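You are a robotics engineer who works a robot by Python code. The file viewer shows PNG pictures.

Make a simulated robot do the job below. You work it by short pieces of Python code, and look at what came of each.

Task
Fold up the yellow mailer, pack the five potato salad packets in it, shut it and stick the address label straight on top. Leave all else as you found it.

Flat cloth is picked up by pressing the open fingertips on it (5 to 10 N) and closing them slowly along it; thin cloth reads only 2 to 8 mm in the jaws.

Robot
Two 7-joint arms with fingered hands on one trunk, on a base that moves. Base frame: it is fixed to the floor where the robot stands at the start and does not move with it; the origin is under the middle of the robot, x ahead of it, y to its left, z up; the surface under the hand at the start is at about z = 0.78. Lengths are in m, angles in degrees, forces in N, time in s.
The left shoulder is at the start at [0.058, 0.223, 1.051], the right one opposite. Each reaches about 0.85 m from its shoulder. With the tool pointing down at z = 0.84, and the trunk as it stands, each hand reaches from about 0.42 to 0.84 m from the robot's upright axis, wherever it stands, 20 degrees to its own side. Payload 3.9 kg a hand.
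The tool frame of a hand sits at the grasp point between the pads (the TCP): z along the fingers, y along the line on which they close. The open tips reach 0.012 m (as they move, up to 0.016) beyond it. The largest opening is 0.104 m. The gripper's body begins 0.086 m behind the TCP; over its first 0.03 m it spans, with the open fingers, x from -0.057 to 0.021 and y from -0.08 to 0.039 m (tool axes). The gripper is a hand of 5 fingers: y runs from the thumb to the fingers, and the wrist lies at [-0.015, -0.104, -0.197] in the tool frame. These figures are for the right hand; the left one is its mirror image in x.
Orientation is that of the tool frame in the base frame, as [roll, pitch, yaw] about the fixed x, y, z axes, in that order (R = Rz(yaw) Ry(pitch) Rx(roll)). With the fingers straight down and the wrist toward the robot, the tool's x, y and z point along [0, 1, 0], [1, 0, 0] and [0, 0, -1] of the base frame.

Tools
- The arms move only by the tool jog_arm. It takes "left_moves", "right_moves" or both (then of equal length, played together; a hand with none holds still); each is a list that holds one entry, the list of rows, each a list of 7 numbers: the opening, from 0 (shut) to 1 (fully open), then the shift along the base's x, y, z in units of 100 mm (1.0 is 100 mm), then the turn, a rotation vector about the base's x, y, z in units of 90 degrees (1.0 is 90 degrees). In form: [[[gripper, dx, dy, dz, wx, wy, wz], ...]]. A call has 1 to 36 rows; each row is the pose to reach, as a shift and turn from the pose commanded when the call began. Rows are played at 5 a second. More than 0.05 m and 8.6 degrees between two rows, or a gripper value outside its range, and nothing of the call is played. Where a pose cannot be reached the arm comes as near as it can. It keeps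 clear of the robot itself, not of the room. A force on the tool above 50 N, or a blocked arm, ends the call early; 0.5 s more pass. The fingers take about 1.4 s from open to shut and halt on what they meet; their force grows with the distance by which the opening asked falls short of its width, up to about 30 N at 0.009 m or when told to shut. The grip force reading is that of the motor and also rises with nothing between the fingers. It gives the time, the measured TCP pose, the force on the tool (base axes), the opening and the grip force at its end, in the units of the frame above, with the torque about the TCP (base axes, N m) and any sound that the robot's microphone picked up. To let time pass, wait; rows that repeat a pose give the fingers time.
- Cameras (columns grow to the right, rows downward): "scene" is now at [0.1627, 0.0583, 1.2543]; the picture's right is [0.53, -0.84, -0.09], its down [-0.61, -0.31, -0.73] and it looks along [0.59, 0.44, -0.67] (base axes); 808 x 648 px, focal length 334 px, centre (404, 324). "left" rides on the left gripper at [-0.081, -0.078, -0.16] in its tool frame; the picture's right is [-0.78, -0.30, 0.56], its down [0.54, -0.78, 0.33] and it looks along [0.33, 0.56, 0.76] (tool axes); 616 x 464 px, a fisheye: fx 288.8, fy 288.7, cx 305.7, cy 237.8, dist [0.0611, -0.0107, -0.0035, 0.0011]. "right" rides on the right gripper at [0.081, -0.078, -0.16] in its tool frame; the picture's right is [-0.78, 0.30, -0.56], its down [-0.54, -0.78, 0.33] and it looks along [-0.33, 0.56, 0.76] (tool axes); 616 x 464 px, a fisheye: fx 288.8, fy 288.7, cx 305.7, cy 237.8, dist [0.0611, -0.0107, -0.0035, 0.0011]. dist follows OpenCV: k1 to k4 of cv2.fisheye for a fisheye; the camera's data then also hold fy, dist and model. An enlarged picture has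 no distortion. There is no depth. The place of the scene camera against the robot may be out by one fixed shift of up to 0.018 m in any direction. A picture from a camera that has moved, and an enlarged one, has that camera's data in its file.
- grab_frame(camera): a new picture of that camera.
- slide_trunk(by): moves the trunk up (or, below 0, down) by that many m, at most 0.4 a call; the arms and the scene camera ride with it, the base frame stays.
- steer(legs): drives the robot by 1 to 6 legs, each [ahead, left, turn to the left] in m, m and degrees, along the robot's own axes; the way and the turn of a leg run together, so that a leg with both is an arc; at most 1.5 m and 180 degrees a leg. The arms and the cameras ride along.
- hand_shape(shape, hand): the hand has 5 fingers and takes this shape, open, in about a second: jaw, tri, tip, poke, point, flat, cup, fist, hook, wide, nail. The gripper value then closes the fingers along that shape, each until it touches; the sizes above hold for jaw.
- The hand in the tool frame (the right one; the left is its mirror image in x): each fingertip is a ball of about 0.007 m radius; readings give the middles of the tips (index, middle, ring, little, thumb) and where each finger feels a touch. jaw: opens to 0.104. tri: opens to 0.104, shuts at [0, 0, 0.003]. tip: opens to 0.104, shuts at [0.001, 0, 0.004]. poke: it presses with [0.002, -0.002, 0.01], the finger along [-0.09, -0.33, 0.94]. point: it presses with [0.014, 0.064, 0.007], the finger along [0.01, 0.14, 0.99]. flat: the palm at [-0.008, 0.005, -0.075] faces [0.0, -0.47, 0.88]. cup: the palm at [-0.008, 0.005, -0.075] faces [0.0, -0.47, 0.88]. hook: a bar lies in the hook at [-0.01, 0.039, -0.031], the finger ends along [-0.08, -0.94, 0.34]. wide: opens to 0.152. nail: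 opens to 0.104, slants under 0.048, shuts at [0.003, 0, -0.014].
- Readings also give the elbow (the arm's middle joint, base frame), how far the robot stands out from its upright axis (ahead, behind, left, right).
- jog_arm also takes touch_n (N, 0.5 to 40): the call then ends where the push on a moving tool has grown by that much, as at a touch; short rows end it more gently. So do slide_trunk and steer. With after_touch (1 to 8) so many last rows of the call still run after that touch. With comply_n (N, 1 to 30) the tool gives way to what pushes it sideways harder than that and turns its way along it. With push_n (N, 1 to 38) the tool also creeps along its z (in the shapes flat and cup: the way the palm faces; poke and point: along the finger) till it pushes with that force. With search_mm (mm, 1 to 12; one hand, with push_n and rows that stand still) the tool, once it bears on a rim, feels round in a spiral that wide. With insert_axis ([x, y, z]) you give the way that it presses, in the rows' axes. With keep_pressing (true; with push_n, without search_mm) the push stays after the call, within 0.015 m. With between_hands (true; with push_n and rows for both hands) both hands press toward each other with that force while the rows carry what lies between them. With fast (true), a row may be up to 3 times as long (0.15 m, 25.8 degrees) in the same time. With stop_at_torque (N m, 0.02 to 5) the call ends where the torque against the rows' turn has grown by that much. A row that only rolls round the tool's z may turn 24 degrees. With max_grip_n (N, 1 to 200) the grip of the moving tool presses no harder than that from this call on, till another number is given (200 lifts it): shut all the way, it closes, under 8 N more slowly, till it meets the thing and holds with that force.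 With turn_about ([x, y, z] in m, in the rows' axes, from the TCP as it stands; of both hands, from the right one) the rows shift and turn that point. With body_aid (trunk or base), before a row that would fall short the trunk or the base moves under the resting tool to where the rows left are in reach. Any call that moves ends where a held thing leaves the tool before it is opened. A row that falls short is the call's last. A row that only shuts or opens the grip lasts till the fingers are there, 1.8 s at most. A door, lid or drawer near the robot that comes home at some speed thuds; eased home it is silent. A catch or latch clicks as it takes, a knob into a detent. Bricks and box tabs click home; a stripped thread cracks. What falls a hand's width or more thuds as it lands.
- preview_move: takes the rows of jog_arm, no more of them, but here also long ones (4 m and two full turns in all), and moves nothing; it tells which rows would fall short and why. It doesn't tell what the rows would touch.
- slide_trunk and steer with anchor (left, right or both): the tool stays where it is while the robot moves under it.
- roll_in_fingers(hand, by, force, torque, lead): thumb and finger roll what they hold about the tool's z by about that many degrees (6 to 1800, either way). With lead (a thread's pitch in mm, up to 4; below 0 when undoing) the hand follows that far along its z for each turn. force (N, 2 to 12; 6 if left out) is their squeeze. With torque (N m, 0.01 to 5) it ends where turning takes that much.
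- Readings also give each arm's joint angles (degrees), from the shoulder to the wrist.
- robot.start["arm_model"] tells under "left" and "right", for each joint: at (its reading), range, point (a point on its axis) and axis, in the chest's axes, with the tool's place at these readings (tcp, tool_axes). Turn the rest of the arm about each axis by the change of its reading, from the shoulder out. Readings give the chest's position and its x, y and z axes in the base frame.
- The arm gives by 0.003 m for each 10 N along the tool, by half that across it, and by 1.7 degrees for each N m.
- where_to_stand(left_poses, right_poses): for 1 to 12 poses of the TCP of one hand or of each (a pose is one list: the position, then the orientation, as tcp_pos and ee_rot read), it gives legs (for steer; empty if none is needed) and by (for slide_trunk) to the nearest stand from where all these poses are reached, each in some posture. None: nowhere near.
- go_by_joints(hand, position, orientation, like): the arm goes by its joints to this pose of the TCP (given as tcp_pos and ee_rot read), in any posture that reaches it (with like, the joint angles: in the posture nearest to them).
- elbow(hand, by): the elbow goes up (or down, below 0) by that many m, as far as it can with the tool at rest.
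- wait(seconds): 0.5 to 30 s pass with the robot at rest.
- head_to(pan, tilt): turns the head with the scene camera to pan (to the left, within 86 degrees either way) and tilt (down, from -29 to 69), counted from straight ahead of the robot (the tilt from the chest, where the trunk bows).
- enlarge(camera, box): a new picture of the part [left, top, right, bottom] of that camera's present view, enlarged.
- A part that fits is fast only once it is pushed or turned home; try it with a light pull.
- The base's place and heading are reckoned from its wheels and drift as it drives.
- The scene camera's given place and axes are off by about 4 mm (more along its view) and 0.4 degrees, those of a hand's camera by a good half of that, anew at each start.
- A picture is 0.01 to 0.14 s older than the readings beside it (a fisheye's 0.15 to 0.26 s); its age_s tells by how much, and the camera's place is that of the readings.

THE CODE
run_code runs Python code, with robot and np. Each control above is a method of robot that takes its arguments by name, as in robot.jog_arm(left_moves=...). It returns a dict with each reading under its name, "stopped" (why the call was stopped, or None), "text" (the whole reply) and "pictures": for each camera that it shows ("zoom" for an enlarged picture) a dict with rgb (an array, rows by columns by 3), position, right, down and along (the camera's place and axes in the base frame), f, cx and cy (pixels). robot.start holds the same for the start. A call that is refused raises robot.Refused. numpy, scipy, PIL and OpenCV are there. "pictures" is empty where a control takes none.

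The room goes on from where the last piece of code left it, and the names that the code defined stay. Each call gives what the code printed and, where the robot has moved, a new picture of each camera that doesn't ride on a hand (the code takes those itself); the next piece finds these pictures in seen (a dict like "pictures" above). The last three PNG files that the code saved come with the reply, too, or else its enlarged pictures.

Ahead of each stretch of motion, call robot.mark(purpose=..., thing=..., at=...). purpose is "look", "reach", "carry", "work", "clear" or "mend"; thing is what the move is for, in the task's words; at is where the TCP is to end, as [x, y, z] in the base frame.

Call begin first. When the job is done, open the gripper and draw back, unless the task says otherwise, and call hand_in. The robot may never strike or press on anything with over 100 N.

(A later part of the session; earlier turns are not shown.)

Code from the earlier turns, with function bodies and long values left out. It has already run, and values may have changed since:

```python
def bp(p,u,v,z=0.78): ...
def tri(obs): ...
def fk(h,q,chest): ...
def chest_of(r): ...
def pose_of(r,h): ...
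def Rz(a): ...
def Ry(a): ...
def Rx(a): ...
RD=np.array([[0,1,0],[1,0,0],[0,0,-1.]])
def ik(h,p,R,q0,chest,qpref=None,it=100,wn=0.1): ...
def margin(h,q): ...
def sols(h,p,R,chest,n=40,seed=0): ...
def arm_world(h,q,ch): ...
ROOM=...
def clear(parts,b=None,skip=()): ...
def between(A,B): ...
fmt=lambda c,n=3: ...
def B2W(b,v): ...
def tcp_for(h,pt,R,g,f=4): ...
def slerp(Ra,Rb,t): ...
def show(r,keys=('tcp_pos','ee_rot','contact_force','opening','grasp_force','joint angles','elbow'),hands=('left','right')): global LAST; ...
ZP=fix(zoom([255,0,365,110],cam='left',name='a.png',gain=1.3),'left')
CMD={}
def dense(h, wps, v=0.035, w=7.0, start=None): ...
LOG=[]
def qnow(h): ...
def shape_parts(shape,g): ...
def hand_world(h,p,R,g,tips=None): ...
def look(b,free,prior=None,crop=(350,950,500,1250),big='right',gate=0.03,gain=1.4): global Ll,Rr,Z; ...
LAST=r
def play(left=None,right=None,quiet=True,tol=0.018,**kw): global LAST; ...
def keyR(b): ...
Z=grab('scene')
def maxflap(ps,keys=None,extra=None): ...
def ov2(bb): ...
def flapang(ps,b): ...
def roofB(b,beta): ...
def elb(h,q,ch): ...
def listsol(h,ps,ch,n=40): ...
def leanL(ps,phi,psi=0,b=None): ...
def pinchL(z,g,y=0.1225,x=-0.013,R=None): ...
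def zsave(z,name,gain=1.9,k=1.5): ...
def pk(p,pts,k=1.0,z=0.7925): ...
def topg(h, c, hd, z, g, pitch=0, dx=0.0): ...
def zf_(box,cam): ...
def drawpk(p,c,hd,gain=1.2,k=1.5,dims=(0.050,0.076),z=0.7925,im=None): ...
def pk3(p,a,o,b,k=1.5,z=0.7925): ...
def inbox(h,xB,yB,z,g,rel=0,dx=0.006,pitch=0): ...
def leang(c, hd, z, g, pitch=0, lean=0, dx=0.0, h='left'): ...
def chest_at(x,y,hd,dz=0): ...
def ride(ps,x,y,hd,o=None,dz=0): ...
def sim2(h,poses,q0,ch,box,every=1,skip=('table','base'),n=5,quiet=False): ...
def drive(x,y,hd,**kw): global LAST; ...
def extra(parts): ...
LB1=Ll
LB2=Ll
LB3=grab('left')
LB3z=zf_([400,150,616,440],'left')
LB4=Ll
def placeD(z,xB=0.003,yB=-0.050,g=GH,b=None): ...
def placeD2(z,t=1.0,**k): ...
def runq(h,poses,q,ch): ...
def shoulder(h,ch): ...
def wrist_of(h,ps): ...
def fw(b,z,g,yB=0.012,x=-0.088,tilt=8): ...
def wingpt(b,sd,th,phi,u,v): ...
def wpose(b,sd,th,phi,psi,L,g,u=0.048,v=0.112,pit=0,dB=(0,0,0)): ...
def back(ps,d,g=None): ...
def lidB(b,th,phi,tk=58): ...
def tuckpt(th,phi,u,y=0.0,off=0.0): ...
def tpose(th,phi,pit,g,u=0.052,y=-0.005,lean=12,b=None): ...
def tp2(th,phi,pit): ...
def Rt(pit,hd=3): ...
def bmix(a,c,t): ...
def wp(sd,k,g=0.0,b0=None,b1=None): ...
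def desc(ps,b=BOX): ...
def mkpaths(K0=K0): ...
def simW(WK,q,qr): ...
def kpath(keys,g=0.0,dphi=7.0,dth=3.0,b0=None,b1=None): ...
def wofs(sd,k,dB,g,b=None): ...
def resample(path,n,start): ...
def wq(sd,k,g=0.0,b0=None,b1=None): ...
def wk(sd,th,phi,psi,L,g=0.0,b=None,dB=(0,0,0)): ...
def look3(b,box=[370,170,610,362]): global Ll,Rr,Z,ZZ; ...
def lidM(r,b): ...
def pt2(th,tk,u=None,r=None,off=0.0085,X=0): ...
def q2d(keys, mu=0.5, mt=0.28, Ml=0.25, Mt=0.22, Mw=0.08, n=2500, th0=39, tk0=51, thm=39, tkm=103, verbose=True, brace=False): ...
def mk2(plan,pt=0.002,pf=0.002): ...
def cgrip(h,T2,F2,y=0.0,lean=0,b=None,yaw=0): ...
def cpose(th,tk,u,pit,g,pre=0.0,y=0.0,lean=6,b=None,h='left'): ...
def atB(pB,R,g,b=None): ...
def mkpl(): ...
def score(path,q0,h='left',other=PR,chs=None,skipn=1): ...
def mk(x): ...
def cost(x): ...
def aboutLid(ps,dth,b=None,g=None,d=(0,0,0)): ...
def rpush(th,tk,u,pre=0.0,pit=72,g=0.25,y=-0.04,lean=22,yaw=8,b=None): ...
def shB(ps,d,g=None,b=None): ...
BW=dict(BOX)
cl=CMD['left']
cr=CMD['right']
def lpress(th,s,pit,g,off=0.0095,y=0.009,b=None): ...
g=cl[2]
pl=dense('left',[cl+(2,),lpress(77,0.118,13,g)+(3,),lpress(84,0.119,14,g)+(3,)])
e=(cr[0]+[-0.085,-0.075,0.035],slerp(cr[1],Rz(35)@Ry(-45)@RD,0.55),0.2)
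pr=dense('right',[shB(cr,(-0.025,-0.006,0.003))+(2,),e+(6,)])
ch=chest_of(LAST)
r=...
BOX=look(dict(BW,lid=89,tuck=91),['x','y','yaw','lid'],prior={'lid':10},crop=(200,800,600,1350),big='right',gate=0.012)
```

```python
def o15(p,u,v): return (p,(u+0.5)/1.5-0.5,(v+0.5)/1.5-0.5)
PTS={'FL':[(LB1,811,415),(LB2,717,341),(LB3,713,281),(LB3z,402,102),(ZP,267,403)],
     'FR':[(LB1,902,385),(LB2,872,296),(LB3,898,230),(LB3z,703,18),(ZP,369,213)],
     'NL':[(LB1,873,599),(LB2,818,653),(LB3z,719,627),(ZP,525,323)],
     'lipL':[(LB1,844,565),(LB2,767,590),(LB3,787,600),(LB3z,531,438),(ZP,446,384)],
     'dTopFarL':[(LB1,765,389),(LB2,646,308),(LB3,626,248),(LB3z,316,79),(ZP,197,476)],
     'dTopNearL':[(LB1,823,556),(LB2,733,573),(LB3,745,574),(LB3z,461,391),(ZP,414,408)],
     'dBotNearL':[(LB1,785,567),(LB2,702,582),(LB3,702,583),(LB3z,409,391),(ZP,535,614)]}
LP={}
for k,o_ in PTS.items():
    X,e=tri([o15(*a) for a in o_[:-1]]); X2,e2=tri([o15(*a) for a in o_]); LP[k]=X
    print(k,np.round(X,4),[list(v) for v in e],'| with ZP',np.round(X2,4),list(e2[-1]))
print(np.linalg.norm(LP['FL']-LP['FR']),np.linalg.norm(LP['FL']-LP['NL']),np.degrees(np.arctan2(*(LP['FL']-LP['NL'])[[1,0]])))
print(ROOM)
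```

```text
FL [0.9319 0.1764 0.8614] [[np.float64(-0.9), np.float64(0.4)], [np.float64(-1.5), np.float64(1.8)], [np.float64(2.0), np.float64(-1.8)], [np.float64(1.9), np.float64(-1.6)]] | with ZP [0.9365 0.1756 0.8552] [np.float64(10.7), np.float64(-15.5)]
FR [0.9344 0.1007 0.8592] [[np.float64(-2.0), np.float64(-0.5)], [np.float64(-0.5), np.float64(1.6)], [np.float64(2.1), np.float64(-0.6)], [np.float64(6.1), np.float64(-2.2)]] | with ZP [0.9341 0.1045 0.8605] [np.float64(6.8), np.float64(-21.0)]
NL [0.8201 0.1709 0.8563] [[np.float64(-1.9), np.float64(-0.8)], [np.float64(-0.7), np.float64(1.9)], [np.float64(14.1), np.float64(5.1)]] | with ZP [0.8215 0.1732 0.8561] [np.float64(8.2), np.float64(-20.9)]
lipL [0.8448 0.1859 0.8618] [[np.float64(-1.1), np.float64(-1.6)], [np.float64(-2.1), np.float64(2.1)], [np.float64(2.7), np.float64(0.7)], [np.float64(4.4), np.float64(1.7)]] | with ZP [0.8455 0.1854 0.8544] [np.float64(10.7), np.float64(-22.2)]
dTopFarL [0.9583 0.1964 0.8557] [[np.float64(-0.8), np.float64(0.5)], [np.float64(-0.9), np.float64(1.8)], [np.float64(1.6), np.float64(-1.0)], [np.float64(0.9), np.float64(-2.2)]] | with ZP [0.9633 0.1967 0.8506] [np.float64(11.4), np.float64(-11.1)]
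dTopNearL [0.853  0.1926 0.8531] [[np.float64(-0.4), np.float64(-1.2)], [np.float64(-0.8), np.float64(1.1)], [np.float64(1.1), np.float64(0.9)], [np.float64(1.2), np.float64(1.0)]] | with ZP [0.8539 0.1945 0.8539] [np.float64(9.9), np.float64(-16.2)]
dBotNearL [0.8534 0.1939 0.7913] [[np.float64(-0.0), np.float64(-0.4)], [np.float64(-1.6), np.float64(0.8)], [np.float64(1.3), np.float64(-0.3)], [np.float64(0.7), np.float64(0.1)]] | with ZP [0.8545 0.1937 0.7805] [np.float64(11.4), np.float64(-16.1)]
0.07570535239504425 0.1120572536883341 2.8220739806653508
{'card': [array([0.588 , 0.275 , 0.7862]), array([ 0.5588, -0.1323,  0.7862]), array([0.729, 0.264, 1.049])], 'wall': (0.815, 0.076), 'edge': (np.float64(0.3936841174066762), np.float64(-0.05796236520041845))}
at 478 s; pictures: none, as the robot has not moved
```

```python
BOX=dict(BOX,lid=91,tuck=90,wL=90,wR=90); BX=dict(BOX)
for k,S in shape_parts('jaw',0).items(): print(k,np.round(S[[0,len(S)//3,2*len(S)//3,-1]],3).tolist())
def RS(hd,pit,lean=0): return Rz(hd)@Rx(-lean)@Ry(-pit)@RD
def RV(hd,al): return Rz(hd)@Ry(al-90)@RD@Rz(180)
pin=np.array([0.832,0.158,0.859])
for nm,R,base in (('S-70',RS(-70,65),(0.22,0.19,0,0.0)),('S-70 b',RS(-70,62),(0.22,0.26,-15,0.0)),('V-65',RV(-65,12),(0.19,0.19,0,0.0)),('V-75',RV(-75,12),(0.2,0.22,-10,0.0))):
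    c=chest_at(*base); ps=(pin,R,0.0); print(nm,base,'wrist',np.round(pin+R@[0.015,-0.104,-0.197],3),fmt(sorted(clear(hand_world('left',*ps),BX)+extra(hand_world('left',*ps))),6))
    S=sols('left',ps[0],ps[1],c,n=40); out=[]
    for q in S:
        if all(np.abs(q-o_).max()>0.35 for o_ in out): out.append(q)
    out.sort(key=lambda q:elb('left',q,c)[2])
    for q in out: print('    ',np.round(np.degrees(q)).astype(int),'m%.0f'%margin('left',q),np.round(elb('left',q,c),2),fmt(clear(arm_world('left',q,c),BX),3))
```

```text
idx [[0.006, 0.007, 0.004, 0.007], [0.008, 0.024, -0.017, 0.008], [0.009, 0.025, -0.046, 0.01], [0.01, 0.014, -0.078, 0.011]]
mid [[-0.011, 0.007, 0.004, 0.007], [-0.009, 0.024, -0.017, 0.008], [-0.009, 0.026, -0.046, 0.01], [-0.01, 0.016, -0.078, 0.011]]
ring [[-0.027, 0.008, 0.0, 0.007], [-0.025, 0.025, -0.021, 0.008], [-0.026, 0.025, -0.049, 0.01], [-0.029, 0.012, -0.08, 0.011]]
lit [[-0.042, 0.01, -0.012, 0.007], [-0.042, 0.026, -0.035, 0.009], [-0.044, 0.017, -0.06, 0.01], [-0.047, 0.003, -0.084, 0.011]]
thumb [[0.0, -0.008, 0.003, 0.008], [0.0, -0.025, -0.016, 0.01], [0.003, -0.04, -0.048, 0.011], [0.005, -0.027, -0.088, 0.016]]
palm [[0.008, 0.008, -0.088, 0.014], [-0.011, -0.007, -0.098, 0.016], [-0.024, -0.03, -0.112, 0.02], [-0.032, -0.045, -0.122, 0.022]]
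wrist [[-0.015, -0.053, -0.129, 0.034], [-0.015, -0.066, -0.147, 0.035], [-0.015, -0.09, -0.178, 0.045], [-0.015, -0.104, -0.197, 0.052]]
cam [[0.084, -0.085, -0.17, 0.022], [0.059, -0.078, -0.164, 0.009], [0.037, -0.075, -0.159, 0.009], [0.02, -0.072, -0.155, 0.009]]
S-70 (0.22, 0.19, 0, 0.0) wrist [0.77  0.372 0.848] ring/disp:-7 mid/disp:-7 lit/disp:-4 thumb/disp:6 idx/disp:9 wrist/table:15
     [  46   -4   -1   32  107  -71 -110] m19 [0.48 0.39 0.94] fore/oR:-32 fore/sR:-31 fore/B:-30
     [ 47  -5   5  32 -80  73  71] m18 [0.48 0.38 0.94] fore/oR:-30 fore/sR:-30 fore/B:-29
     [ 47   0 -14  32 -60  67  68] m23 [0.48 0.41 0.94] fore/oR:-32 fore/B:-31 fore/sR:-31
     [  48  -11   26   32   80  -79 -109] m12 [0.48 0.36 0.95] fore/oR:-22 fore/sR:-22 fore/B:-21
     [ 51   7 -44  32 -27  61  61] m30 [0.49 0.44 0.96] fore/B:-24 fore/lid:-24 fore/wR:-24
     [  51  -14   43   32 -116   83   69] m9 [0.49 0.34 0.96] fore/oR:-15 fore/sR:-15 fore/B:-13
     [  52    8  -50   32  160  -61 -120] m4 [0.5  0.44 0.96] fore/B:-22 fore/lid:-22 fore/wR:-22
     [  52  -16   51   32   56  -85 -112] m7 [0.49 0.34 0.97] fore/oR:-11 fore/sR:-11 fore/B:-10
     [ 57  11 -72  32   4  60  53] m30 [0.51 0.45 0.98] fore/B:-13 fore/lid:-13 fore/wR:-12
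     [  60   12  -83   32 -163  -60 -131] m1 [0.52 0.46 0.99] fore/B:-8 fore/lid:-8 fore/wR:-7
     [ 62  12 -92  32  26  61  46] m30 [0.52 0.46 1.  ] fore/B:-4 fore/lid:-4 fore/wR:-3
     [ 74 -12 146  32 148  90  45] m1 [0.54 0.35 1.05] fore/B:18 fore/oR:18 fore/BR:18
S-70 b (0.22, 0.26, -15, 0.0) wrist [0.77  0.372 0.86 ] ring/disp:-7 mid/disp:-7 lit/disp:-4 thumb/disp:6 idx/disp:9 wrist/table:27
     [ 32   1   5  59  99 -61 -97] m24 [0.47 0.43 0.89] fore/B:-46 fore/lid:-46 fore/wR:-45
     [ 33   7  -8  58 -66  53  80] m30 [0.48 0.46 0.89] fore/lid:-43 fore/B:-42 fore/wR:-38
     [ 36 -11  29  59  76 -74 -98] m12 [0.47 0.37 0.9 ] fore/oR:-36 fore/sR:-36 fore/iR:-34
     [  35   17  -26   58  136  -45 -108] m28 [0.5  0.5  0.91] fore/lid:-36 fore/B:-35 fore/wR:-19
     [ 38  20 -35  58 -32  42  67] m43 [0.51 0.52 0.92] fore/lid:-30 fore/B:-30 fore/wR:-10
     [  41   24  -45   59  161  -40 -120] m3 [0.52 0.53 0.93] fore/B:-21 fore/lid:-21 fore/wR:-2
     [  45  -20   55   58 -125   86   77] m3 [0.48 0.32 0.94] fore/oR:-8 fore/sR:-8 fore/B:-7
     [  45  -21   56   59   54  -87 -104] m2 [0.48 0.31 0.94] fore/oR:-7 fore/sR:-7 fore/B:-5
     [ 48  28 -63  58   7  39  47] m51 [0.54 0.55 0.96] fore/B:-2 fore/lid:-2 fore/wR:13
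     [  51   30  -71   59 -163  -40 -138] m1 [0.55 0.55 0.98] fore/B:6 fore/lid:6 fore/wR:19
     [ 55  31 -80  58  27  41  36] m54 [0.56 0.55 0.99] fore/B:15 fore/lid:15 fore/wR:23
V-65 (0.19, 0.19, 0, 0.0) wrist [0.746 0.307 1.002] wrist/card:-1 idx/disp:-1 thumb/disp:4 mid/disp:15 ring/disp:31 palm/disp:38
     [  47  -11   -2   59 -152   81  -56] m12 [0.45 0.35 0.95] fore/card:-7 fore/F:28 upper/F:28
     [  49    0  -23   59 -134   74  -46] m23 [0.46 0.4  0.95] fore/card:-1 fore/F:28 upper/F:28
     [ 50   0 -24  59  47 -73 134] m23 [0.46 0.41 0.95] fore/card:-1 fore/F:29 upper/F:29
     [ 49 -22  20  59   8 -85 112] m1 [0.45 0.29 0.97] fore/card:-15 fore/F:56 fore/oR:56
     [ 57  11 -49  59  68 -61 143] m29 [0.48 0.46 0.99] fore/card:3 fore/lid:63 upper/lid:63
     [ 69  17 -75  59 -92  48 -34] m40 [0.51 0.49 1.04] fore/card:3 fore/oR:98 fore/sR:98
     [  83   17 -106   59  -62   33  -39] m40 [0.53 0.49 1.11] fore/card:3 fore/oR:121 fore/sR:121
     [  95   10 -134   59  163  -24  118] m1 [0.54 0.45 1.17] fore/card:3 fore/oR:133 fore/B:134
     [  99    5 -146   59   11   24  -80] m1 [0.54 0.43 1.19] fore/card:1 fore/oR:136 fore/B:137
V-75 (0.2, 0.22, -10, 0.0) wrist [0.773 0.319 1.002] idx/disp:-1 thumb/disp:4 mid/disp:16 wrist/card:25 palm/disp:29 ring/disp:32
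     [  45    7  -17   66 -131   80  -51] m30 [0.5  0.43 0.94] fore/lid:13 upper/lid:13 fore/tuck:17
     [ 46   8 -18  66  50 -79 130] m31 [0.5  0.43 0.94] fore/lid:14 upper/lid:14 fore/tuck:19
     [ 49 -20  30  66   6 -93 103] m3 [0.47 0.29 0.96] fore/card:-10 fore/F:46 upper/F:46
     [ 59  24 -56  66  80 -59 140] m32 [0.54 0.51 1.  ] fore/card:29 fore/lid:77 upper/lid:77
     [ 68  28 -75  66 -86  49 -39] m51 [0.55 0.52 1.04] fore/card:29 fore/oR:104 fore/B:105
     [  81   29 -101   66  -63   36  -45] m46 [0.57 0.52 1.1 ] fore/card:29 fore/oR:126 fore/B:127
     [  97   21 -133   66  163  -25  110] m1 [0.58 0.48 1.17] fore/card:26 fore/oR:143 fore/B:143
     [ 101   17 -144   66    5   25  -84] m3 [0.59 0.46 1.19] fore/card:24 fore/oR:145 fore/B:146
     [101 -22 146  66 -78 -60  59] m1 [0.54 0.27 1.19] fore/card:-10 fore/oR:148 fore/B:148
at 478 s; pictures: none, as the robot has not moved
```

```python
def allsol(h,ps,c,b,n=30,f=lambda q:True):
    S=sols(h,ps[0],ps[1],c,n=n); out=[]
    for q in S:
        if f(q) and all(np.abs(q-o_).max()>0.25 for o_ in out): out.append(q)
    out.sort(key=lambda q:elb(h,q,c)[2])
    for q in out: print('    ',np.round(np.degrees(q)).astype(int),'m%.0f'%margin(h,q),np.round(elb(h,q,c),2),fmt(clear(arm_world(h,q,c),b),3))
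HD=-78; pin=np.array([0.832,0.158,0.859]); pick=(pin,RS(HD,62),0.0)
plc=(B2W(BX,np.array([-0.045,0.004,0.108])),RS(HD-2.5+BX['yaw'],53),0.0)
print(fmt(sorted(clear(hand_world('left',*pick),BX)+extra(hand_world('left',*pick))),9)); print(fmt(clear(hand_world('left',*plc),BX),5))
for base in ((0.21,0.235,-5,0),(0.22,0.22,0,0.03),(0.22,0.28,-15,0.04)):
    c=chest_at(*base); print(base,'pick'); allsol('left',pick,c,BX,f=lambda q:abs(q[4])<1.6); print('  place'); allsol('left',plc,c,BX,f=lambda q:abs(q[4])<1.9)
    rh=(B2W(BX,np.array([0.0,-0.05,0.095])),Rz(BX['yaw']+5)@Rx(8)@RD,0.5); print('  right'); allsol('right',rh,c,BX,n=15,f=lambda q:abs(q[4])<1.6)
```

```text
ring/disp:-7 mid/disp:-6 lit/disp:-4 thumb/disp:6 idx/disp:10 wrist/table:27 palm/disp:31 thumb/table:53 thumb/foot:54
thumb/lid:5 thumb/tuck:17 idx/lid:22 mid/lid:22 ring/lid:25
(0.21, 0.235, -5, 0) pick
     [  62   -5   49    7   57  -79 -119] m5 [0.54 0.42 1.01] fore/B:15 fore/oR:15 fore/BR:16
  place
     [ -2  -3  58 116 -77 114 113] m1 [0.23 0.46 0.84] fore/F:23 fore/FL:23 fore/oL:26
     [  -3   -3   58  116  103 -114  -67] m1 [0.23 0.46 0.84] fore/F:23 fore/FL:23 fore/oL:26
     [-26  18  38 116 -60  83 101] m28 [0.13 0.58 0.89] fore/oL:62 fore/sL:62 fore/F:63
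     [-65  69  25 116   3  51  43] m1 [0.18 0.77 1.11] fore/wall:-1 upper/wall:-1 fore/oL:66
     [ 35  96 -92 116  31  58  17] m28 [0.27 0.78 1.18] fore/wall:-5 upper/wall:-5 fore/oL:66
     [  5  97 -64 116  35  60  13] m28 [0.29 0.78 1.19] fore/wall:-2 upper/wall:-2 fore/oL:66
  right
     [ 28 -22 -59  98  -6 -95  39] m1 [0.36 0.14 0.9 ] fore/table:61 upper/table:61 fore/F:112
(0.22, 0.22, 0, 0.03) pick
  place
     [ -3  -1  52 109 -79 114 107] m1 [0.22 0.45 0.87] fore/F:29 fore/FL:29 fore/oL:32
     [  -3   -1   52  109  101 -114  -73] m1 [0.22 0.45 0.87] fore/F:29 fore/FL:29 fore/oL:32
     [-24  24  30 109 -58  82  94] m33 [0.13 0.58 0.92] fore/oL:64 fore/sL:64 fore/F:65
     [-45  76   1 109   6  55  38] m21 [0.2  0.76 1.13] fore/wall:10 upper/wall:10 fore/oL:66
     [ 13  89 -67 109  24  58  22] m35 [0.25 0.77 1.17] fore/wall:6 upper/wall:6 fore/oL:66
     [ 28  89 -83 109  25  58  21] m35 [0.26 0.77 1.17] fore/wall:6 upper/wall:6 fore/oL:66
  right
     [ 20 -22 -56  97 -15 -91  37] m1 [0.34 0.14 0.91] fore/table:80 upper/table:80 fore/F:120
(0.22, 0.28, -15, 0.04) pick
     [ 44   4  -6  30 -64  68  66] m27 [0.53 0.45 0.97] fore/B:0 fore/lid:0 fore/wR:2
     [  46   -5   28   30   82  -77 -112] m18 [0.52 0.41 0.98] fore/oR:0 fore/B:1 fore/lid:1
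     [ 46   9 -27  30 -43  64  62] m28 [0.54 0.47 0.98] fore/B:6 fore/lid:6 fore/wR:10
     [ 48  12 -41  30 -27  61  59] m28 [0.54 0.48 0.99] fore/B:12 fore/lid:12 fore/wR:17
     [  50  -10   53   30   57  -84 -115] m13 [0.53 0.39 0.99] fore/oR:8 fore/B:8 fore/sR:8
     [ 53  16 -67  30   1  60  51] m28 [0.56 0.49 1.01] fore/B:24 fore/lid:24 fore/wR:29
     [ 57  17 -85  30  20  61  46] m28 [0.57 0.49 1.02] fore/table:31 fore/B:34 fore/lid:34
  place
     [-10 -13  66 118 -78 114 102] m1 [0.22 0.45 0.89] fore/F:33 fore/FL:33 fore/oL:36
     [ -10  -13   66  118  102 -114  -78] m1 [0.22 0.45 0.89] fore/F:33 fore/FL:33 fore/oL:36
     [-33   3  45 118 -64  86  93] m26 [0.13 0.57 0.93] fore/oL:63 fore/sL:63 fore/F:64
     [-64  49  20 118 -11  49  44] m2 [0.18 0.78 1.1 ] fore/wall:-10 upper/wall:-10 fore/oL:66
     [ -6  93 -70 118  46  65  -9] m26 [0.39 0.8  1.2 ] fore/wall:-18 upper/wall:-18 fore/oL:66
  right
     [ 14 -22 -59 100 -10 -88  25] m1 [0.29 0.18 0.91] fore/table:106 upper/table:106 fore/F:124
at 478 s; pictures: none, as the robot has not moved
```

```python
import re
seenb=[]
for t in LOG:
    m=re.search(r'robot x, y, heading: (\[.*?\])',t); s=re.search(r'stands out: (\[.*?\])',t); c=re.search(r'chest position: (\[.*?\])',t)
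    if m and (not seenb or seenb[-1][0]!=m.group(1)): seenb.append((m.group(1),s.group(1) if s else '',c.group(1) if c else '',[l for l in t.split('\n') if 'bump' in l or 'crawl' in l or 'slow' in l]))
for s in seenb: print(s)
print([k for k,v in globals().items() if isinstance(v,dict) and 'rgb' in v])
print(robot.start['text'][:1500])
```

```text
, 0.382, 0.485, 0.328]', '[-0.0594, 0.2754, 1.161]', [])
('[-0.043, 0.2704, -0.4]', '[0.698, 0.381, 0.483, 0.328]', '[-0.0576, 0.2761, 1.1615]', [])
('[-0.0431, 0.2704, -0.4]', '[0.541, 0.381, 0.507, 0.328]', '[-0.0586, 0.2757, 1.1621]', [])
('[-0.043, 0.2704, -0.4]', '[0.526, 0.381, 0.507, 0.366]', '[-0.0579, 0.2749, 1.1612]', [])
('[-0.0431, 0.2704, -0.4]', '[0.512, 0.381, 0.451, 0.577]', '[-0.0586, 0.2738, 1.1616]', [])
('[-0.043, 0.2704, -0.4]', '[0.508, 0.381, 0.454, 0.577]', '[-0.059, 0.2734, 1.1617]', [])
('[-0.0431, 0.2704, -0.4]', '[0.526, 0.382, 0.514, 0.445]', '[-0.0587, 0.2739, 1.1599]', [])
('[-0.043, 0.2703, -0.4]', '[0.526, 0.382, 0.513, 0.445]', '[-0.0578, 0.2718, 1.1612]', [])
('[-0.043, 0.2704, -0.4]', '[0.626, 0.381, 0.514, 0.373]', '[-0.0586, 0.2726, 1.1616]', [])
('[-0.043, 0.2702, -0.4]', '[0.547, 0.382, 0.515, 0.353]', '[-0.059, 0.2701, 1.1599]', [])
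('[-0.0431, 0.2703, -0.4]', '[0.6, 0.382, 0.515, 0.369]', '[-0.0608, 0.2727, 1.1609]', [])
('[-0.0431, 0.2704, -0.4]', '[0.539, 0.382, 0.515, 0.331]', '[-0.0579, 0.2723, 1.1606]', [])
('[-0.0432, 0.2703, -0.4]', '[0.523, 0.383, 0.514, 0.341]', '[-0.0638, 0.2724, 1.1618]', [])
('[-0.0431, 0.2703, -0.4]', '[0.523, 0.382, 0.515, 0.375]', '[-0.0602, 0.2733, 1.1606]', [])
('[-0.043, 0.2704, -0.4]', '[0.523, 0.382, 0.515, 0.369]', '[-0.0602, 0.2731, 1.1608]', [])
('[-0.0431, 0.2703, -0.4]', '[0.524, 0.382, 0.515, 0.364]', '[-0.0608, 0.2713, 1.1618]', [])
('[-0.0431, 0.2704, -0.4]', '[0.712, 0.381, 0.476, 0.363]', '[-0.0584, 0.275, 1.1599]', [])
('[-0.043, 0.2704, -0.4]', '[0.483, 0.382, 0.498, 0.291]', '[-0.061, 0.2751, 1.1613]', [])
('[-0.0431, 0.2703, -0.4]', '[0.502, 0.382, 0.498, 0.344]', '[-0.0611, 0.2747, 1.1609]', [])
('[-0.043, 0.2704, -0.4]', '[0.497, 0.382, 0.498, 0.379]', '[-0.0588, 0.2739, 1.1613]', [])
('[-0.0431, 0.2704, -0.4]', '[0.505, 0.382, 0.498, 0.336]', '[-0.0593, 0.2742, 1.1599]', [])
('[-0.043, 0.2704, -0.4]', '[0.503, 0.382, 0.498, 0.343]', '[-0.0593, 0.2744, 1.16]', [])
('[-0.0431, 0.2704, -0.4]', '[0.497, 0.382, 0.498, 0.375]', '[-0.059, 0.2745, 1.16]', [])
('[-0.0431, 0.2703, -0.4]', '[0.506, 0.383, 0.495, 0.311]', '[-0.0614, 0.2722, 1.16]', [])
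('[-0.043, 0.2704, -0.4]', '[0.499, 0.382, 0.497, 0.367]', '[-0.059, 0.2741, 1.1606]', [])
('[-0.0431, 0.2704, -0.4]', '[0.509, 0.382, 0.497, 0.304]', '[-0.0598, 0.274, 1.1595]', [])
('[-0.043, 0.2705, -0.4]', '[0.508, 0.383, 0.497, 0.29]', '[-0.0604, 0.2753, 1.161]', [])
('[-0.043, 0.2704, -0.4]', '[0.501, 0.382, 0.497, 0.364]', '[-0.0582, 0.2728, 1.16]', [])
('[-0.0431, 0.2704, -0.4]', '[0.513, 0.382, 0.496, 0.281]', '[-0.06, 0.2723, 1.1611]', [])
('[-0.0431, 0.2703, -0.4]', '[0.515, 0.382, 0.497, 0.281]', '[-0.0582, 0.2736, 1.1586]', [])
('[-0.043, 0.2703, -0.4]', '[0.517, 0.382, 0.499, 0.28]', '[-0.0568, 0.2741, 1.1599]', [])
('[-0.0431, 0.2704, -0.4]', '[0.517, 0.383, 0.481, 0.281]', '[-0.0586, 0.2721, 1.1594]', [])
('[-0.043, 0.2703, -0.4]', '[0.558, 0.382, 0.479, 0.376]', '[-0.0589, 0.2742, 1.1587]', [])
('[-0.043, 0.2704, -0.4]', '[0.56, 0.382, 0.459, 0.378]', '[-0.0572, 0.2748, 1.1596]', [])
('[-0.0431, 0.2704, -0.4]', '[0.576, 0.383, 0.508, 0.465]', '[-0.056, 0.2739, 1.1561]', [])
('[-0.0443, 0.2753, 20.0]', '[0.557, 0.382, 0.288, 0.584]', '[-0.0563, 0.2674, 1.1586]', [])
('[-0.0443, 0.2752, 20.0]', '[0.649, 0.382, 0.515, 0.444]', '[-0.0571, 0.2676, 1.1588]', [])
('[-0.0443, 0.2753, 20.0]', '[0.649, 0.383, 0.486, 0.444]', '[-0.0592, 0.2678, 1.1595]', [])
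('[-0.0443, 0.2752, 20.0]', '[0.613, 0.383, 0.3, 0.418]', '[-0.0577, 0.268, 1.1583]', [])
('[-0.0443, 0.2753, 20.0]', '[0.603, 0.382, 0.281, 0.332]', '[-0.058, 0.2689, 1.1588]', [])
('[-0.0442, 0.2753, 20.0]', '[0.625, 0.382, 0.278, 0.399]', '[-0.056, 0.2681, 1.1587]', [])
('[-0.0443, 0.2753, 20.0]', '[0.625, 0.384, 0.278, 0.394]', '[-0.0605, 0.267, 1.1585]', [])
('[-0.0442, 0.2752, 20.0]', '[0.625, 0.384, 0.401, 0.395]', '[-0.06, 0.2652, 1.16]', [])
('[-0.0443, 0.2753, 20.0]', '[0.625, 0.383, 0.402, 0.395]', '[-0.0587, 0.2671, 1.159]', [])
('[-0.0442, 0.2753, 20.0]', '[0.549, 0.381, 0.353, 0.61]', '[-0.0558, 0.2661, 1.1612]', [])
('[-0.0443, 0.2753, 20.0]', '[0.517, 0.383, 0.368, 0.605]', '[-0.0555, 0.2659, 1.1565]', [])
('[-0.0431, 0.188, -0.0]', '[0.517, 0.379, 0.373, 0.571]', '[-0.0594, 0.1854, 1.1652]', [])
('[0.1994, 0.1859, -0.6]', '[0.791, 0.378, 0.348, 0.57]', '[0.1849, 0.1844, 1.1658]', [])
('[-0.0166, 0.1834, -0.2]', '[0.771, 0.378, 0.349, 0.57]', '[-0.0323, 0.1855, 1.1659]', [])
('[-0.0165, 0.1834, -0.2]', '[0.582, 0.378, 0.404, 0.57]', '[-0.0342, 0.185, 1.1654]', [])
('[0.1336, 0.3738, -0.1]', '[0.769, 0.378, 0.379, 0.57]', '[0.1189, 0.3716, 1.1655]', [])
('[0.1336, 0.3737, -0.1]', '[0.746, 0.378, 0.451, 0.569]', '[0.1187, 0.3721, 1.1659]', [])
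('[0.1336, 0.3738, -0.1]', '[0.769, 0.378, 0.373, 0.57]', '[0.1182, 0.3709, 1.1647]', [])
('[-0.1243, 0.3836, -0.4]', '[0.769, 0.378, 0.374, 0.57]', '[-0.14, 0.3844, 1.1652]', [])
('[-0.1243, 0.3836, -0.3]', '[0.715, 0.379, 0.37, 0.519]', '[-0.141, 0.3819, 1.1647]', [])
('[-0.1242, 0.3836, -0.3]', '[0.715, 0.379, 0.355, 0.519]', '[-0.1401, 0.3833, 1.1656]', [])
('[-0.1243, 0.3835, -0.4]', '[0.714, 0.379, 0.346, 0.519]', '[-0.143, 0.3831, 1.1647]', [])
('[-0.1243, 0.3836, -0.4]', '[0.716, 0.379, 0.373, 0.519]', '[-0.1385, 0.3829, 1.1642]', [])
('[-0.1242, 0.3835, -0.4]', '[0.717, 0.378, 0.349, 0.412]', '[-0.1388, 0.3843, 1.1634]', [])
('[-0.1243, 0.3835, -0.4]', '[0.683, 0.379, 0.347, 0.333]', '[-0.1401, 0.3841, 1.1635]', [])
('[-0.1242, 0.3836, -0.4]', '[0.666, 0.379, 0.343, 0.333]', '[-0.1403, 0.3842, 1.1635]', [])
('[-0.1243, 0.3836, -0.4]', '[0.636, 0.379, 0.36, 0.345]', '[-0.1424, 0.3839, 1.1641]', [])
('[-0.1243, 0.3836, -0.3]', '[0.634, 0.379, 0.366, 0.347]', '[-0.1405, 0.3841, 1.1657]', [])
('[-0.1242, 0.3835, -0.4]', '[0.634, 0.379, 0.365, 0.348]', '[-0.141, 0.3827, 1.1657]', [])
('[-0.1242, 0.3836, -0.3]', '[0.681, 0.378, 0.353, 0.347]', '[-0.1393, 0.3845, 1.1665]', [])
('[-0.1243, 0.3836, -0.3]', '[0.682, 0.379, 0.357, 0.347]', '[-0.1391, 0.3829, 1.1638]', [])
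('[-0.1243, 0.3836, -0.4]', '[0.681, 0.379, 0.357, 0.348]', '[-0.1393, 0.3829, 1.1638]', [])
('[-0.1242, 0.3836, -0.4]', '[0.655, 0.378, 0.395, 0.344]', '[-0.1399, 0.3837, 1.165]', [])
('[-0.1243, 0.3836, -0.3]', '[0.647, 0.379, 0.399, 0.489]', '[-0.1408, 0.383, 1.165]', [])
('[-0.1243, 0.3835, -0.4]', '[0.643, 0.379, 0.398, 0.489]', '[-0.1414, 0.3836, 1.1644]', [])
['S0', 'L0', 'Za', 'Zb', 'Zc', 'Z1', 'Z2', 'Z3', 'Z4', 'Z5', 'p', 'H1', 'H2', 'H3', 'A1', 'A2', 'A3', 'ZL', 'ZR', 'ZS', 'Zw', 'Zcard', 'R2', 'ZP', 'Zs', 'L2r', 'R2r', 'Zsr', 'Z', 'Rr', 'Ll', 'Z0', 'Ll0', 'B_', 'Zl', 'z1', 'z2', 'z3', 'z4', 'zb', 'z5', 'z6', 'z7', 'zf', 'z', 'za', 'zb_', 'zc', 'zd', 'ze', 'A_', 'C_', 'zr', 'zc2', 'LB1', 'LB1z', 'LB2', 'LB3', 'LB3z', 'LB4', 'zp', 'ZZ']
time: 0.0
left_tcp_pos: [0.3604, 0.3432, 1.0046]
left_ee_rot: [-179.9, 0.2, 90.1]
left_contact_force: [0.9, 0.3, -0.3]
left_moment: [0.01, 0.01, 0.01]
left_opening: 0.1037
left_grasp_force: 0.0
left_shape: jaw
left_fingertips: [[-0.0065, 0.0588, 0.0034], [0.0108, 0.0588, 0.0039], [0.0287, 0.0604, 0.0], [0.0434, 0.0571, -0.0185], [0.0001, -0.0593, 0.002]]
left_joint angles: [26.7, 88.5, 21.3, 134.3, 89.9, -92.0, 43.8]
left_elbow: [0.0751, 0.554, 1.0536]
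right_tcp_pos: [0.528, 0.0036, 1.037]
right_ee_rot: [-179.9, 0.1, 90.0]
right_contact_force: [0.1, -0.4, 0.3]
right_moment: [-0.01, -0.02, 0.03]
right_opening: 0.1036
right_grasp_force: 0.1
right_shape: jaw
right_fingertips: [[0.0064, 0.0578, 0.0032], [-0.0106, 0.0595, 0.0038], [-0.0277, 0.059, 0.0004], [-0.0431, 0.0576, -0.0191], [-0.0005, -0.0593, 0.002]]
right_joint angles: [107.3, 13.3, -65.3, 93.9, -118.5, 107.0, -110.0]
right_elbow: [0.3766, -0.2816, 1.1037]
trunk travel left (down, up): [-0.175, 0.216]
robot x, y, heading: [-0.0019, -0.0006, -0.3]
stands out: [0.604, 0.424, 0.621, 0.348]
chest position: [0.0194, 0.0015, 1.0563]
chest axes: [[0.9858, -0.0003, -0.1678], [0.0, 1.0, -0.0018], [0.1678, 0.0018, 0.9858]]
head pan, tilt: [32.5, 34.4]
at 478 s; pictures: none, as the robot has not moved
```

```python
o_=LAST['robot x, y, heading']
for u,v in ((240,510),(340,560),(400,590),(470,630),(500,645)): print((u,v),np.round(bp(Z,u,v,0.78)-[o_[0],o_[1],0],3))
print('base front',np.round(bp(Z,440,530,0.25)-[o_[0],o_[1],0],3), np.round(Z['position'],3))
HD=-76; pick=(pin,RS(HD,60),0.0)
print(fmt(sorted(clear(hand_world('left',*pick),BX)+extra(hand_world('left',*pick))),9), fmt([x_ for x_ in clear(hand_world('left',*pick),BX) if x_[1] in('cam','wrist') and x_[2]!='table'],4))
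for base in ((0.205,0.25,-22,0),(0.205,0.22,-22,0.02),(0.205,0.30,-25,0.02),(0.20,0.25,-30,0.03)):
    c=chest_at(*base); print(base,'pick'); allsol('left',pick,c,BX,f=lambda q:abs(q[4])<1.3)
```

```text
(240, 510) [0.091 0.328 0.78 ]
(340, 560) [0.09  0.151 0.78 ]
(400, 590) [0.09  0.058 0.78 ]
(470, 630) [ 0.085 -0.041  0.78 ]
(500, 645) [ 0.085 -0.079  0.78 ]
base front [0.258 0.02  0.25 ] [-0.037  0.42   1.364]
ring/disp:-7 mid/disp:-7 lit/disp:-4 thumb/disp:6 idx/disp:10 palm/disp:32 wrist/table:35 thumb/table:55 thumb/foot:55 cam/card:55 cam/oR:63 cam/B:63 cam/BR:63
(0.205, 0.25, -22, 0) pick
     [ 33  14  -1  57 -68  61  84] m37 [0.5  0.45 0.9 ] fore/B:-36 fore/lid:-36 fore/wR:-28
     [ 39  -6  39  57  72 -83 -96] m17 [0.49 0.35 0.91] fore/oR:-25 fore/sR:-25 fore/iR:-21
     [  45  -11   56   57   56  -91 -100] m12 [0.5  0.32 0.93] fore/oR:-4 fore/sR:-4 fore/B:-2
     [ 42  33 -46  57 -15  46  63] m55 [0.55 0.53 0.95] fore/B:0 fore/lid:0 fore/wR:19
     [  55  -15   79   57   35  -99 -108] m8 [0.52 0.29 0.97] fore/card:3 fore/oR:18 fore/B:19
     [ 56  39 -80  57  23  47  43] m55 [0.58 0.54 1.01] fore/B:35 fore/lid:35 fore/table:39
(0.205, 0.22, -22, 0.02) pick
     [ 32  15   3  54 -68  66  81] m38 [0.5  0.43 0.92] fore/lid:-27 fore/B:-27 fore/wR:-26
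     [ 38  -2  41  54  73 -86 -99] m21 [0.5  0.34 0.93] fore/oR:-14 fore/sR:-14 fore/BR:-11
     [  44   -7   57   54   58  -93 -102] m16 [0.51 0.31 0.95] fore/oR:4 fore/sR:4 fore/B:5
     [ 38  32 -39  54 -21  52  64] m52 [0.53 0.5  0.96] fore/B:1 fore/lid:1 fore/wR:12
     [  53  -11   79   54   37 -101 -109] m12 [0.53 0.28 0.98] fore/card:-0 fore/oR:23 fore/B:24
     [ 43  36 -54  54  -4  51  56] m52 [0.55 0.51 0.98] fore/B:15 fore/lid:15 fore/wR:24
     [ 52  39 -75  54  18  52  46] m52 [0.57 0.52 1.01] fore/B:33 fore/lid:33 fore/wR:38
(0.205, 0.3, -25, 0.02) pick
     [ 33  12  -2  53 -66  58  78] m35 [0.51 0.48 0.92] fore/B:-25 fore/lid:-25 fore/wR:-13
     [  40   -7   41   53   71  -79 -101] m16 [0.5  0.38 0.93] fore/oR:-20 fore/sR:-20 fore/iR:-17
     [ 38  26 -36  53 -26  46  64] m49 [0.54 0.53 0.95] fore/B:-1 fore/lid:-1 fore/wR:19
     [  46  -12   57   53   56  -86 -104] m11 [0.5  0.35 0.95] fore/oR:-4 fore/sR:-4 fore/B:-3
     [ 47  32 -61  53   5  44  49] m51 [0.57 0.55 0.99] fore/B:26 fore/lid:26 fore/wR:38
     [  56  -16   84   53   33  -95 -113] m7 [0.52 0.32 1.  ] fore/oR:18 fore/B:19 fore/sR:20
     [ 53  34 -76  53  23  45  41] m51 [0.59 0.55 1.01] fore/table:39 fore/B:40 fore/lid:40
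(0.2, 0.25, -30, 0.03) pick
     [ 26  17   9  59 -68  63  81] m40 [0.5  0.44 0.91] fore/lid:-28 fore/B:-28 fore/wR:-24
     [ 35  -1  47  59  74 -85 -98] m22 [0.5  0.34 0.93] fore/oR:-16 fore/sR:-16 fore/BR:-13
     [ 26  29 -14  59 -41  53  72] m52 [0.52 0.5  0.94] fore/B:-13 fore/lid:-13 fore/wR:1
     [  42   -6   62   59   59  -93 -102] m17 [0.51 0.31 0.95] fore/oR:3 fore/sR:3 fore/B:4
     [ 32  38 -37  59 -13  48  59] m57 [0.55 0.53 0.97] fore/B:11 fore/lid:11 fore/wR:24
     [  54   -9   88   59   35 -103 -111] m12 [0.54 0.28 0.99] fore/card:-4 fore/oR:28 fore/B:29
     [ 42  45 -63  58  16  48  44] m56 [0.58 0.54 1.01] fore/B:36 fore/lid:36 fore/table:39
     [ 52  47 -83  58  35  51  34] m56 [0.6  0.54 1.04] fore/table:39 fore/B:51 fore/lid:51
at 478 s; pictures: none, as the robot has not moved
```

```python
B1=(0.228,0.245,-10); c1=chest_at(*B1,0.0); ch=chest_of(LAST)
allsol('left',pick,c1,BX,f=lambda q:abs(q[4])<1.0 and q[5]>0)
hv=Rz(HD)@np.array([1,0,0.]); pre=(pin-0.055*hv+[0,0,0.004],pick[1],0.3); above=(pin-0.10*hv+[0,0,0.06],pick[1],0.3)
qp,e=ik('left',pick[0],pick[1],np.radians([58,30,-82,50,22,48,42]),c1); print(np.round(np.degrees(qp)),e,np.round(elb('left',qp,c1),2))
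qa,e=ik('left',above[0],above[1],qp,c1); print(np.round(np.degrees(qa)),e,np.round(elb('left',qa,c1),2))
q0=qnow('left')
for t in np.linspace(0,1,7):
    q=q0+(qa-q0)*t; p,R=fk('left',q,ch)[:2]; p1,R1=fk('left',q,c1)[:2]
    print('%.2f'%t,np.round(np.degrees(q)).astype(int),'now',np.round(p,2),np.round(elb('left',q,ch),2),'| B1',np.round(p1,2),'z',np.round(R1[:,2],2),'y',np.round(R1[:,1],2),fmt(clear({**hand_world('left',p1,R1,0.3),**arm_world('left',q,c1)},BX),2))
```

```text
[ 42  12 -27  48 -50  56  76] m35 [0.51 0.48 0.93] fore/B:-20 fore/lid:-20 fore/wR:-9
     [ 50  21 -57  48 -15  49  62] m44 [0.54 0.52 0.96] fore/B:3 fore/lid:3 fore/wR:17
     [ 58  24 -80  48  12  49  51] m46 [0.56 0.53 0.99] fore/B:23 fore/lid:23 fore/wR:32
     [ 65  24 -97  48  32  52  42] m46 [0.58 0.52 1.02] fore/B:38 fore/lid:38 fore/table:39
[ 61.  24. -86.  48.  19.  50.  47.] 2.988264472121245e-06 [0.57 0.53 1.  ]
[ 64.  45. -86.  71.  20.  47.  50.] 4.5649017518024107e-07 [0.54 0.63 1.05]
0.00 [ 50  21 -57  96   3 -81  66] now [0.46 0.47 0.86] [0.14 0.7  0.96] | B1 [0.82 0.23 0.86] z [ 0.27 -0.03 -0.96] y [0.96 0.01 0.27] wrist/card:-35 cam/card:-18
0.17 [ 52  25 -62  92   6 -60  63] now [0.49 0.44 0.86] [0.14 0.72 0.97] | B1 [0.84 0.2  0.86] z [ 0.35 -0.16 -0.92] y [ 0.9  -0.21  0.38] wrist/card:-43 fore/card:-34
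0.33 [ 54  29 -67  88   9 -39  61] now [0.5  0.43 0.86] [0.14 0.74 0.99] | B1 [0.85 0.19 0.86] z [ 0.39 -0.3  -0.87] y [ 0.79 -0.38  0.48] cam/card:-24 wrist/card:-23
0.50 [ 57  33 -72  84  11 -17  58] now [0.51 0.43 0.86] [0.14 0.76 1.  ] | B1 [0.86 0.18 0.86] z [ 0.38 -0.45 -0.8 ] y [ 0.64 -0.5   0.59] cam/card:-25 wrist/card:20
0.67 [ 59  37 -77  79  14   4  56] now [0.49 0.43 0.88] [0.13 0.78 1.02] | B1 [0.85 0.19 0.88] z [ 0.35 -0.6  -0.72] y [ 0.47 -0.55  0.69] cam/card:-3 fore/B:59
0.83 [ 61  41 -81  75  17  25  53] now [0.47 0.45 0.89] [0.13 0.8  1.03] | B1 [0.83 0.22 0.89] z [ 0.29 -0.73 -0.62] y [ 0.3  -0.55  0.78] cam/card:57 cam/oR:64
1.00 [ 64  45 -86  71  20  47  50] now [0.45 0.49 0.92] [0.12 0.82 1.05] | B1 [0.81 0.26 0.92] z [ 0.21 -0.84 -0.5 ] y [ 0.12 -0.49  0.87] cam/B:52 cam/lid:52
at 478 s; pictures: none, as the robot has not moved
```

```python
o0=list(LAST['robot x, y, heading']); cl=(pose_of(LAST,'left')[0],CMD['left'][1],CMD['left'][2])
def tryA(pA,RA,mids,verbose=False):
    A=(np.array(pA),RA,0.45); up1=(cl[0]+[-0.003,0.003,0.045],cl[1],cl[2])
    p1=dense('left',[up1,A],v=0.04,start=cl); print('lift',len(p1)); q=sim2('left',p1[1:],qnow('left'),ch,BX,every=99,quiet=not verbose); print('   ',np.round(np.degrees(q)).astype(int),np.round(elb('left',q,ch),2))
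    ts=np.linspace(0,1,9); bs=[np.array(o0)+(np.array(B1)-o0)*t for t in ts]
    sim2('left',[ride(A,*b_) for b_ in bs],q,[chest_at(*b_) for b_ in bs],BX,quiet=True)
    A1=ride(A,*B1); print('   after',np.round(A1[0],3))
    p2=dense('left',[(np.array(p_),slerp(A1[1],pick[1],t),0.35) for p_,t in mids]+[pre,pick],v=0.035,start=A1); print('reach',len(p2))
    q=sim2('left',p2,q,c1,BX,every=3,skip=('base','disp'),quiet=not verbose,n=3); print('   ',np.round(np.degrees(q)).astype(int),np.round(elb('left',q,c1),2))
    return p1,p2
_=tryA((0.45,0.50,1.10),RS(5,30),[((0.83,0.29,1.04),0.45),((0.815,0.25,0.93),0.92)],True)
_=tryA((0.45,0.55,1.04),RS(-5,35),[((0.83,0.29,1.0),0.45),((0.815,0.25,0.92),0.92)],True)
```

```text
lift 7
0 [0.457 0.47  0.907] e0 [ 53  21 -55  99   8 -87  63] m28 el [0.15 0.71 0.98] thumb/F:34 mid/lid:41 idx/lid:43 thumb/lid:43 thumb/tuck:43
5 [0.45 0.5  1.1 ] e0 [ 67  26 -48 113  13 -95  54] m20 el [0.18 0.73 1.05] fore/wall:34 upper/wall:34 thumb/F:210 thumb/lid:211 thumb/tuck:211
   worst fore/wall:34@5 thumb/F:34@0 mid/lid:41@0 thumb/tuck:43@0 lit/wL:91@0 lit/sL:92@0
    [ 67  26 -48 113  13 -95  54] [0.18 0.73 1.05]
   worst fore/wall:34@0 thumb/card:36@7 fore/iL:122@6 fore/sL:122@6 fore/oL:123@6 fore/lid:123@7
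   after [0.814 0.264 1.1  ]
reach 16
0 [0.817 0.269 1.088] e0 [ 63  31 -46 116  15 -85  53] m28 el [0.57 0.57 1.03] thumb/card:43 wrist/card:90 palm/card:95
3 [0.827 0.285 1.052] e0 [ 51  45 -42 114  26 -48  44] m30 el [0.51 0.65 1.02] thumb/card:49 palm/card:76 wrist/card:81
6 [0.825 0.277 1.003] e0 [ 52  53 -56 104  45 -10  27] m40 el [0.5  0.68 1.04] palm/card:61 idx/card:61 thumb/card:63
9 [0.817 0.257 0.948] e0 [ 74  50 -98  86  44  30  35] m49 el [0.54 0.66 1.09] idx/card:67 palm/card:67 thumb/disp:78
12 [0.817 0.224 0.885] e0 [  70   38 -102   65   38   49   38] m45 el [0.56 0.6  1.06] cam/B:26 cam/oR:26 cam/BR:27
15 [0.832 0.158 0.859] e0 [  67   23 -103   48   37   53   40] m44 el [0.58 0.52 1.03] ring/disp:-7 mid/disp:-7 lit/disp:-4
   worst ring/disp:-7@15 cam/B:20@13 cam/BR:21@13 cam/oR:21@13 cam/sR:24@13 cam/lid:25@13
    [  67   23 -103   48   37   53   40] [0.58 0.52 1.03]
lift 6
0 [0.457 0.47  0.907] e0 [ 53  21 -55  99   8 -87  63] m28 el [0.15 0.71 0.98] thumb/F:34 mid/lid:41 idx/lid:43 thumb/lid:43 thumb/tuck:43
4 [0.45 0.55 1.04] e0 [ 54  43 -47 119  14 -70  54] m25 el [0.1  0.82 1.02] fore/wall:-54 upper/wall:-54 thumb/F:148 thumb/lid:148 thumb/tuck:148
   worst fore/wall:-54@4 thumb/F:34@0 mid/lid:41@0 thumb/tuck:43@0 lit/wL:91@0 lit/sL:92@0
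    [ 54  43 -47 119  14 -70  54] [0.1  0.82 1.02]
   worst fore/wall:-54@0 thumb/card:52@8 fore/oL:96@8 fore/sL:96@8 fore/iL:97@8 fore/lid:98@8
   after [0.822 0.313 1.04 ]
reach 14
0 [0.824 0.309 1.032] e0 [ 52  46 -46 118  16 -60  53] m26 el [0.51 0.65 1.02] thumb/card:53 palm/card:69 wrist/card:77
3 [0.828 0.295 1.008] e0 [ 48  51 -48 111  23 -29  46] m33 el [0.49 0.67 1.02] thumb/card:63 palm/card:65 idx/card:68
6 [0.824 0.274 0.968] e0 [ 58  54 -71  97  35   6  37] m47 el [0.5  0.68 1.05] palm/card:63 idx/card:63 thumb/card:76
9 [0.815 0.25  0.92 ] e0 [ 66  46 -89  76  27  39  45] m58 el [0.54 0.64 1.06] cam/B:56 cam/oR:56 cam/lid:56
12 [0.825 0.185 0.861] e0 [ 63  29 -91  53  25  51  45] m51 el [0.57 0.55 1.01] ring/disp:-3 mid/disp:-1 lit/disp:5
13 [0.832 0.158 0.859] e0 [ 63  24 -91  48  25  51  45] m46 el [0.57 0.53 1.01] ring/disp:-7 mid/disp:-7 lit/disp:-4
   worst ring/disp:-7@13 cam/B:20@11 cam/BR:21@11 cam/oR:21@11 cam/sR:24@11 cam/lid:25@11
    [ 63  24 -91  48  25  51  45] [0.57 0.53 1.01]
at 478 s; pictures: none, as the robot has not moved
```

```python
cl=CMD['left']; cr=CMD['right']
def rel(p,R,g,o=None):
    o=o or LAST['robot x, y, heading']; Q=Rz(o[2]); return (Q@np.array(p,float)+[o[0],o[1],0],Q@R,g)
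park=rel((0.36,-0.13,0.905),Rz(52)@Ry(-30)@RD,0.3)
A=(np.array([0.455,0.492,1.11]),RS(6,26),0.35); up1=(cl[0]+[-0.003,0.003,0.055],cl[1],cl[2])
pl=dense('left',[up1+(3,),A],v=0.04); pr=dense('right',[park+(len(pl),)])
q=sim2('left',pl[1:],qnow('left'),ch,BX,quiet=True); qr=sim2('right',pr,qnow('right'),ch,BX,every=4)
print([round(between(hand_world('left',*a),hand_world('right',*c))[0]*1000) for a,c in zip(pl,pr)])
bs=[np.array(o0)+(np.array(B1)-o0)*t for t in np.linspace(0,1,9)]
sim2('right',[ride(park,*b_) for b_ in bs],qr,[chest_at(*b_) for b_ in bs],BX,quiet=True,skip=('base',)); sim2('left',[ride(A,*b_) for b_ in bs],q,[chest_at(*b_) for b_ in bs],BX,quiet=True)
robot.mark(purpose='clear',thing='yellow mailer (shut lid)',at=[float(v) for v in A[0]])
PL_,PR_=pl,pr
r=play(left=pl[:4],right=pr[:4]); show(r)
BOX=look(dict(BX,lid=90),['x','y','yaw','lid'],prior={'lid':10},crop=(200,800,600,1350),big='left',gate=0.012); print(BOX)
```

```text
worst thumb/F:25@0 mid/lid:30@0 thumb/tuck:35@0 fore/wall:51@5 lit/wL:83@0 lit/sL:84@0
0 [0.356 0.337 0.933] e0 [ 31  44 -62 117 -62 -28 104] m27 el [ 0.02 -0.06  0.95] mid/F:129 ring/F:129 ring/FR:130 thumb/F:131 mid/FR:132
4 [0.287 0.288 0.917] e0 [ 45  65 -76 130 -31 -21  89] m14 el [ 0.   -0.13  1.05] ring/F:182 ring/FR:183 mid/F:186 mid/FR:186 ring/oR:189
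7 [0.235 0.251 0.905] e0 [  73   76 -102  135    1  -13   67] m9 el [-0.01 -0.15  1.12] ring/F:231 ring/FR:231 lit/F:233 lit/FR:234 mid/F:237
   worst mid/F:129@0 ring/FR:130@0 ring/oR:135@0 ring/iR:137@0 ring/sR:137@0 mid/lid:139@0
[23, 50, 77, 116, 156, 197, 237, 275]
   worst ring/card:32@8 thumb/table:103@5 thumb/foot:110@8 idx/F:184@3 idx/FR:184@4 idx/oR:187@4
   worst thumb/card:44@7 fore/wall:52@0 fore/oL:136@5 fore/sL:136@5 fore/iL:137@5 fore/lid:137@7
t 479.4 stopped: None
  left tcp_pos [0.4559, 0.4752, 0.9524] ee_rot [162.9, 1.7, 98.8] contact [-0.4, 0.6, 0.3] opening 0.0607 grasp_f 0.0 joint a [56.6, 22.2, -53.2, 103.6, 9.4, -90.8, 61.3] elbow [0.1592, 0.7121, 0.993]
  right tcp_pos [0.3054, 0.3012, 0.9203] ee_rot [132.0, 2.1, 131.7] contact [0.3, 0.6, 0.4] opening 0.0258 grasp_f 0.0 joint a [39.6, 59.8, -70.5, 127.3, -39.4, -23.0, 92.9] elbow [0.0087, -0.1152, 1.0238]
  > left joints allow a turn about the tool's z of: [220.0, -40.0]
  > right joints allow a turn about the tool's z of: [120.0, -280.0]
sfit {'x': '0.5388±0.5', 'y': '0.4864±0.9', 'yaw': '15.8±0.4', 'lid': '94.3±161.1'} n [55, 164, 93] med 0.5 in2mm 73%
left [[-0.046, 0.002, 0.177], [-0.045, 0.018, 0.177], [-0.043, 0.035, 0.179], [-0.043, 0.051, 0.191], [-0.118, 0.015, 0.155]]
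right [[-0.263, -0.102, 0.149], [-0.256, -0.117, 0.15], [-0.252, -0.134, 0.153], [-0.252, -0.149, 0.163], [-0.285, -0.12, 0.12]]
{'x': 0.5388, 'y': 0.4864, 'yaw': 15.8, 'F': 85.0, 'z': 0.783, 'B': 89, 'lid': 94.3, 'wL': 90, 'sR': 90, 'iR': 90, 'FR': 90, 'BR': 90, 'oR': 90, 'FL': 90, 'BL': 90, 'oL': 90, 'sL': 90, 'iL': 90, 'tuck': 90, 'wR': 90}
at 479 s; pictures: scene, a.png, b.png
```

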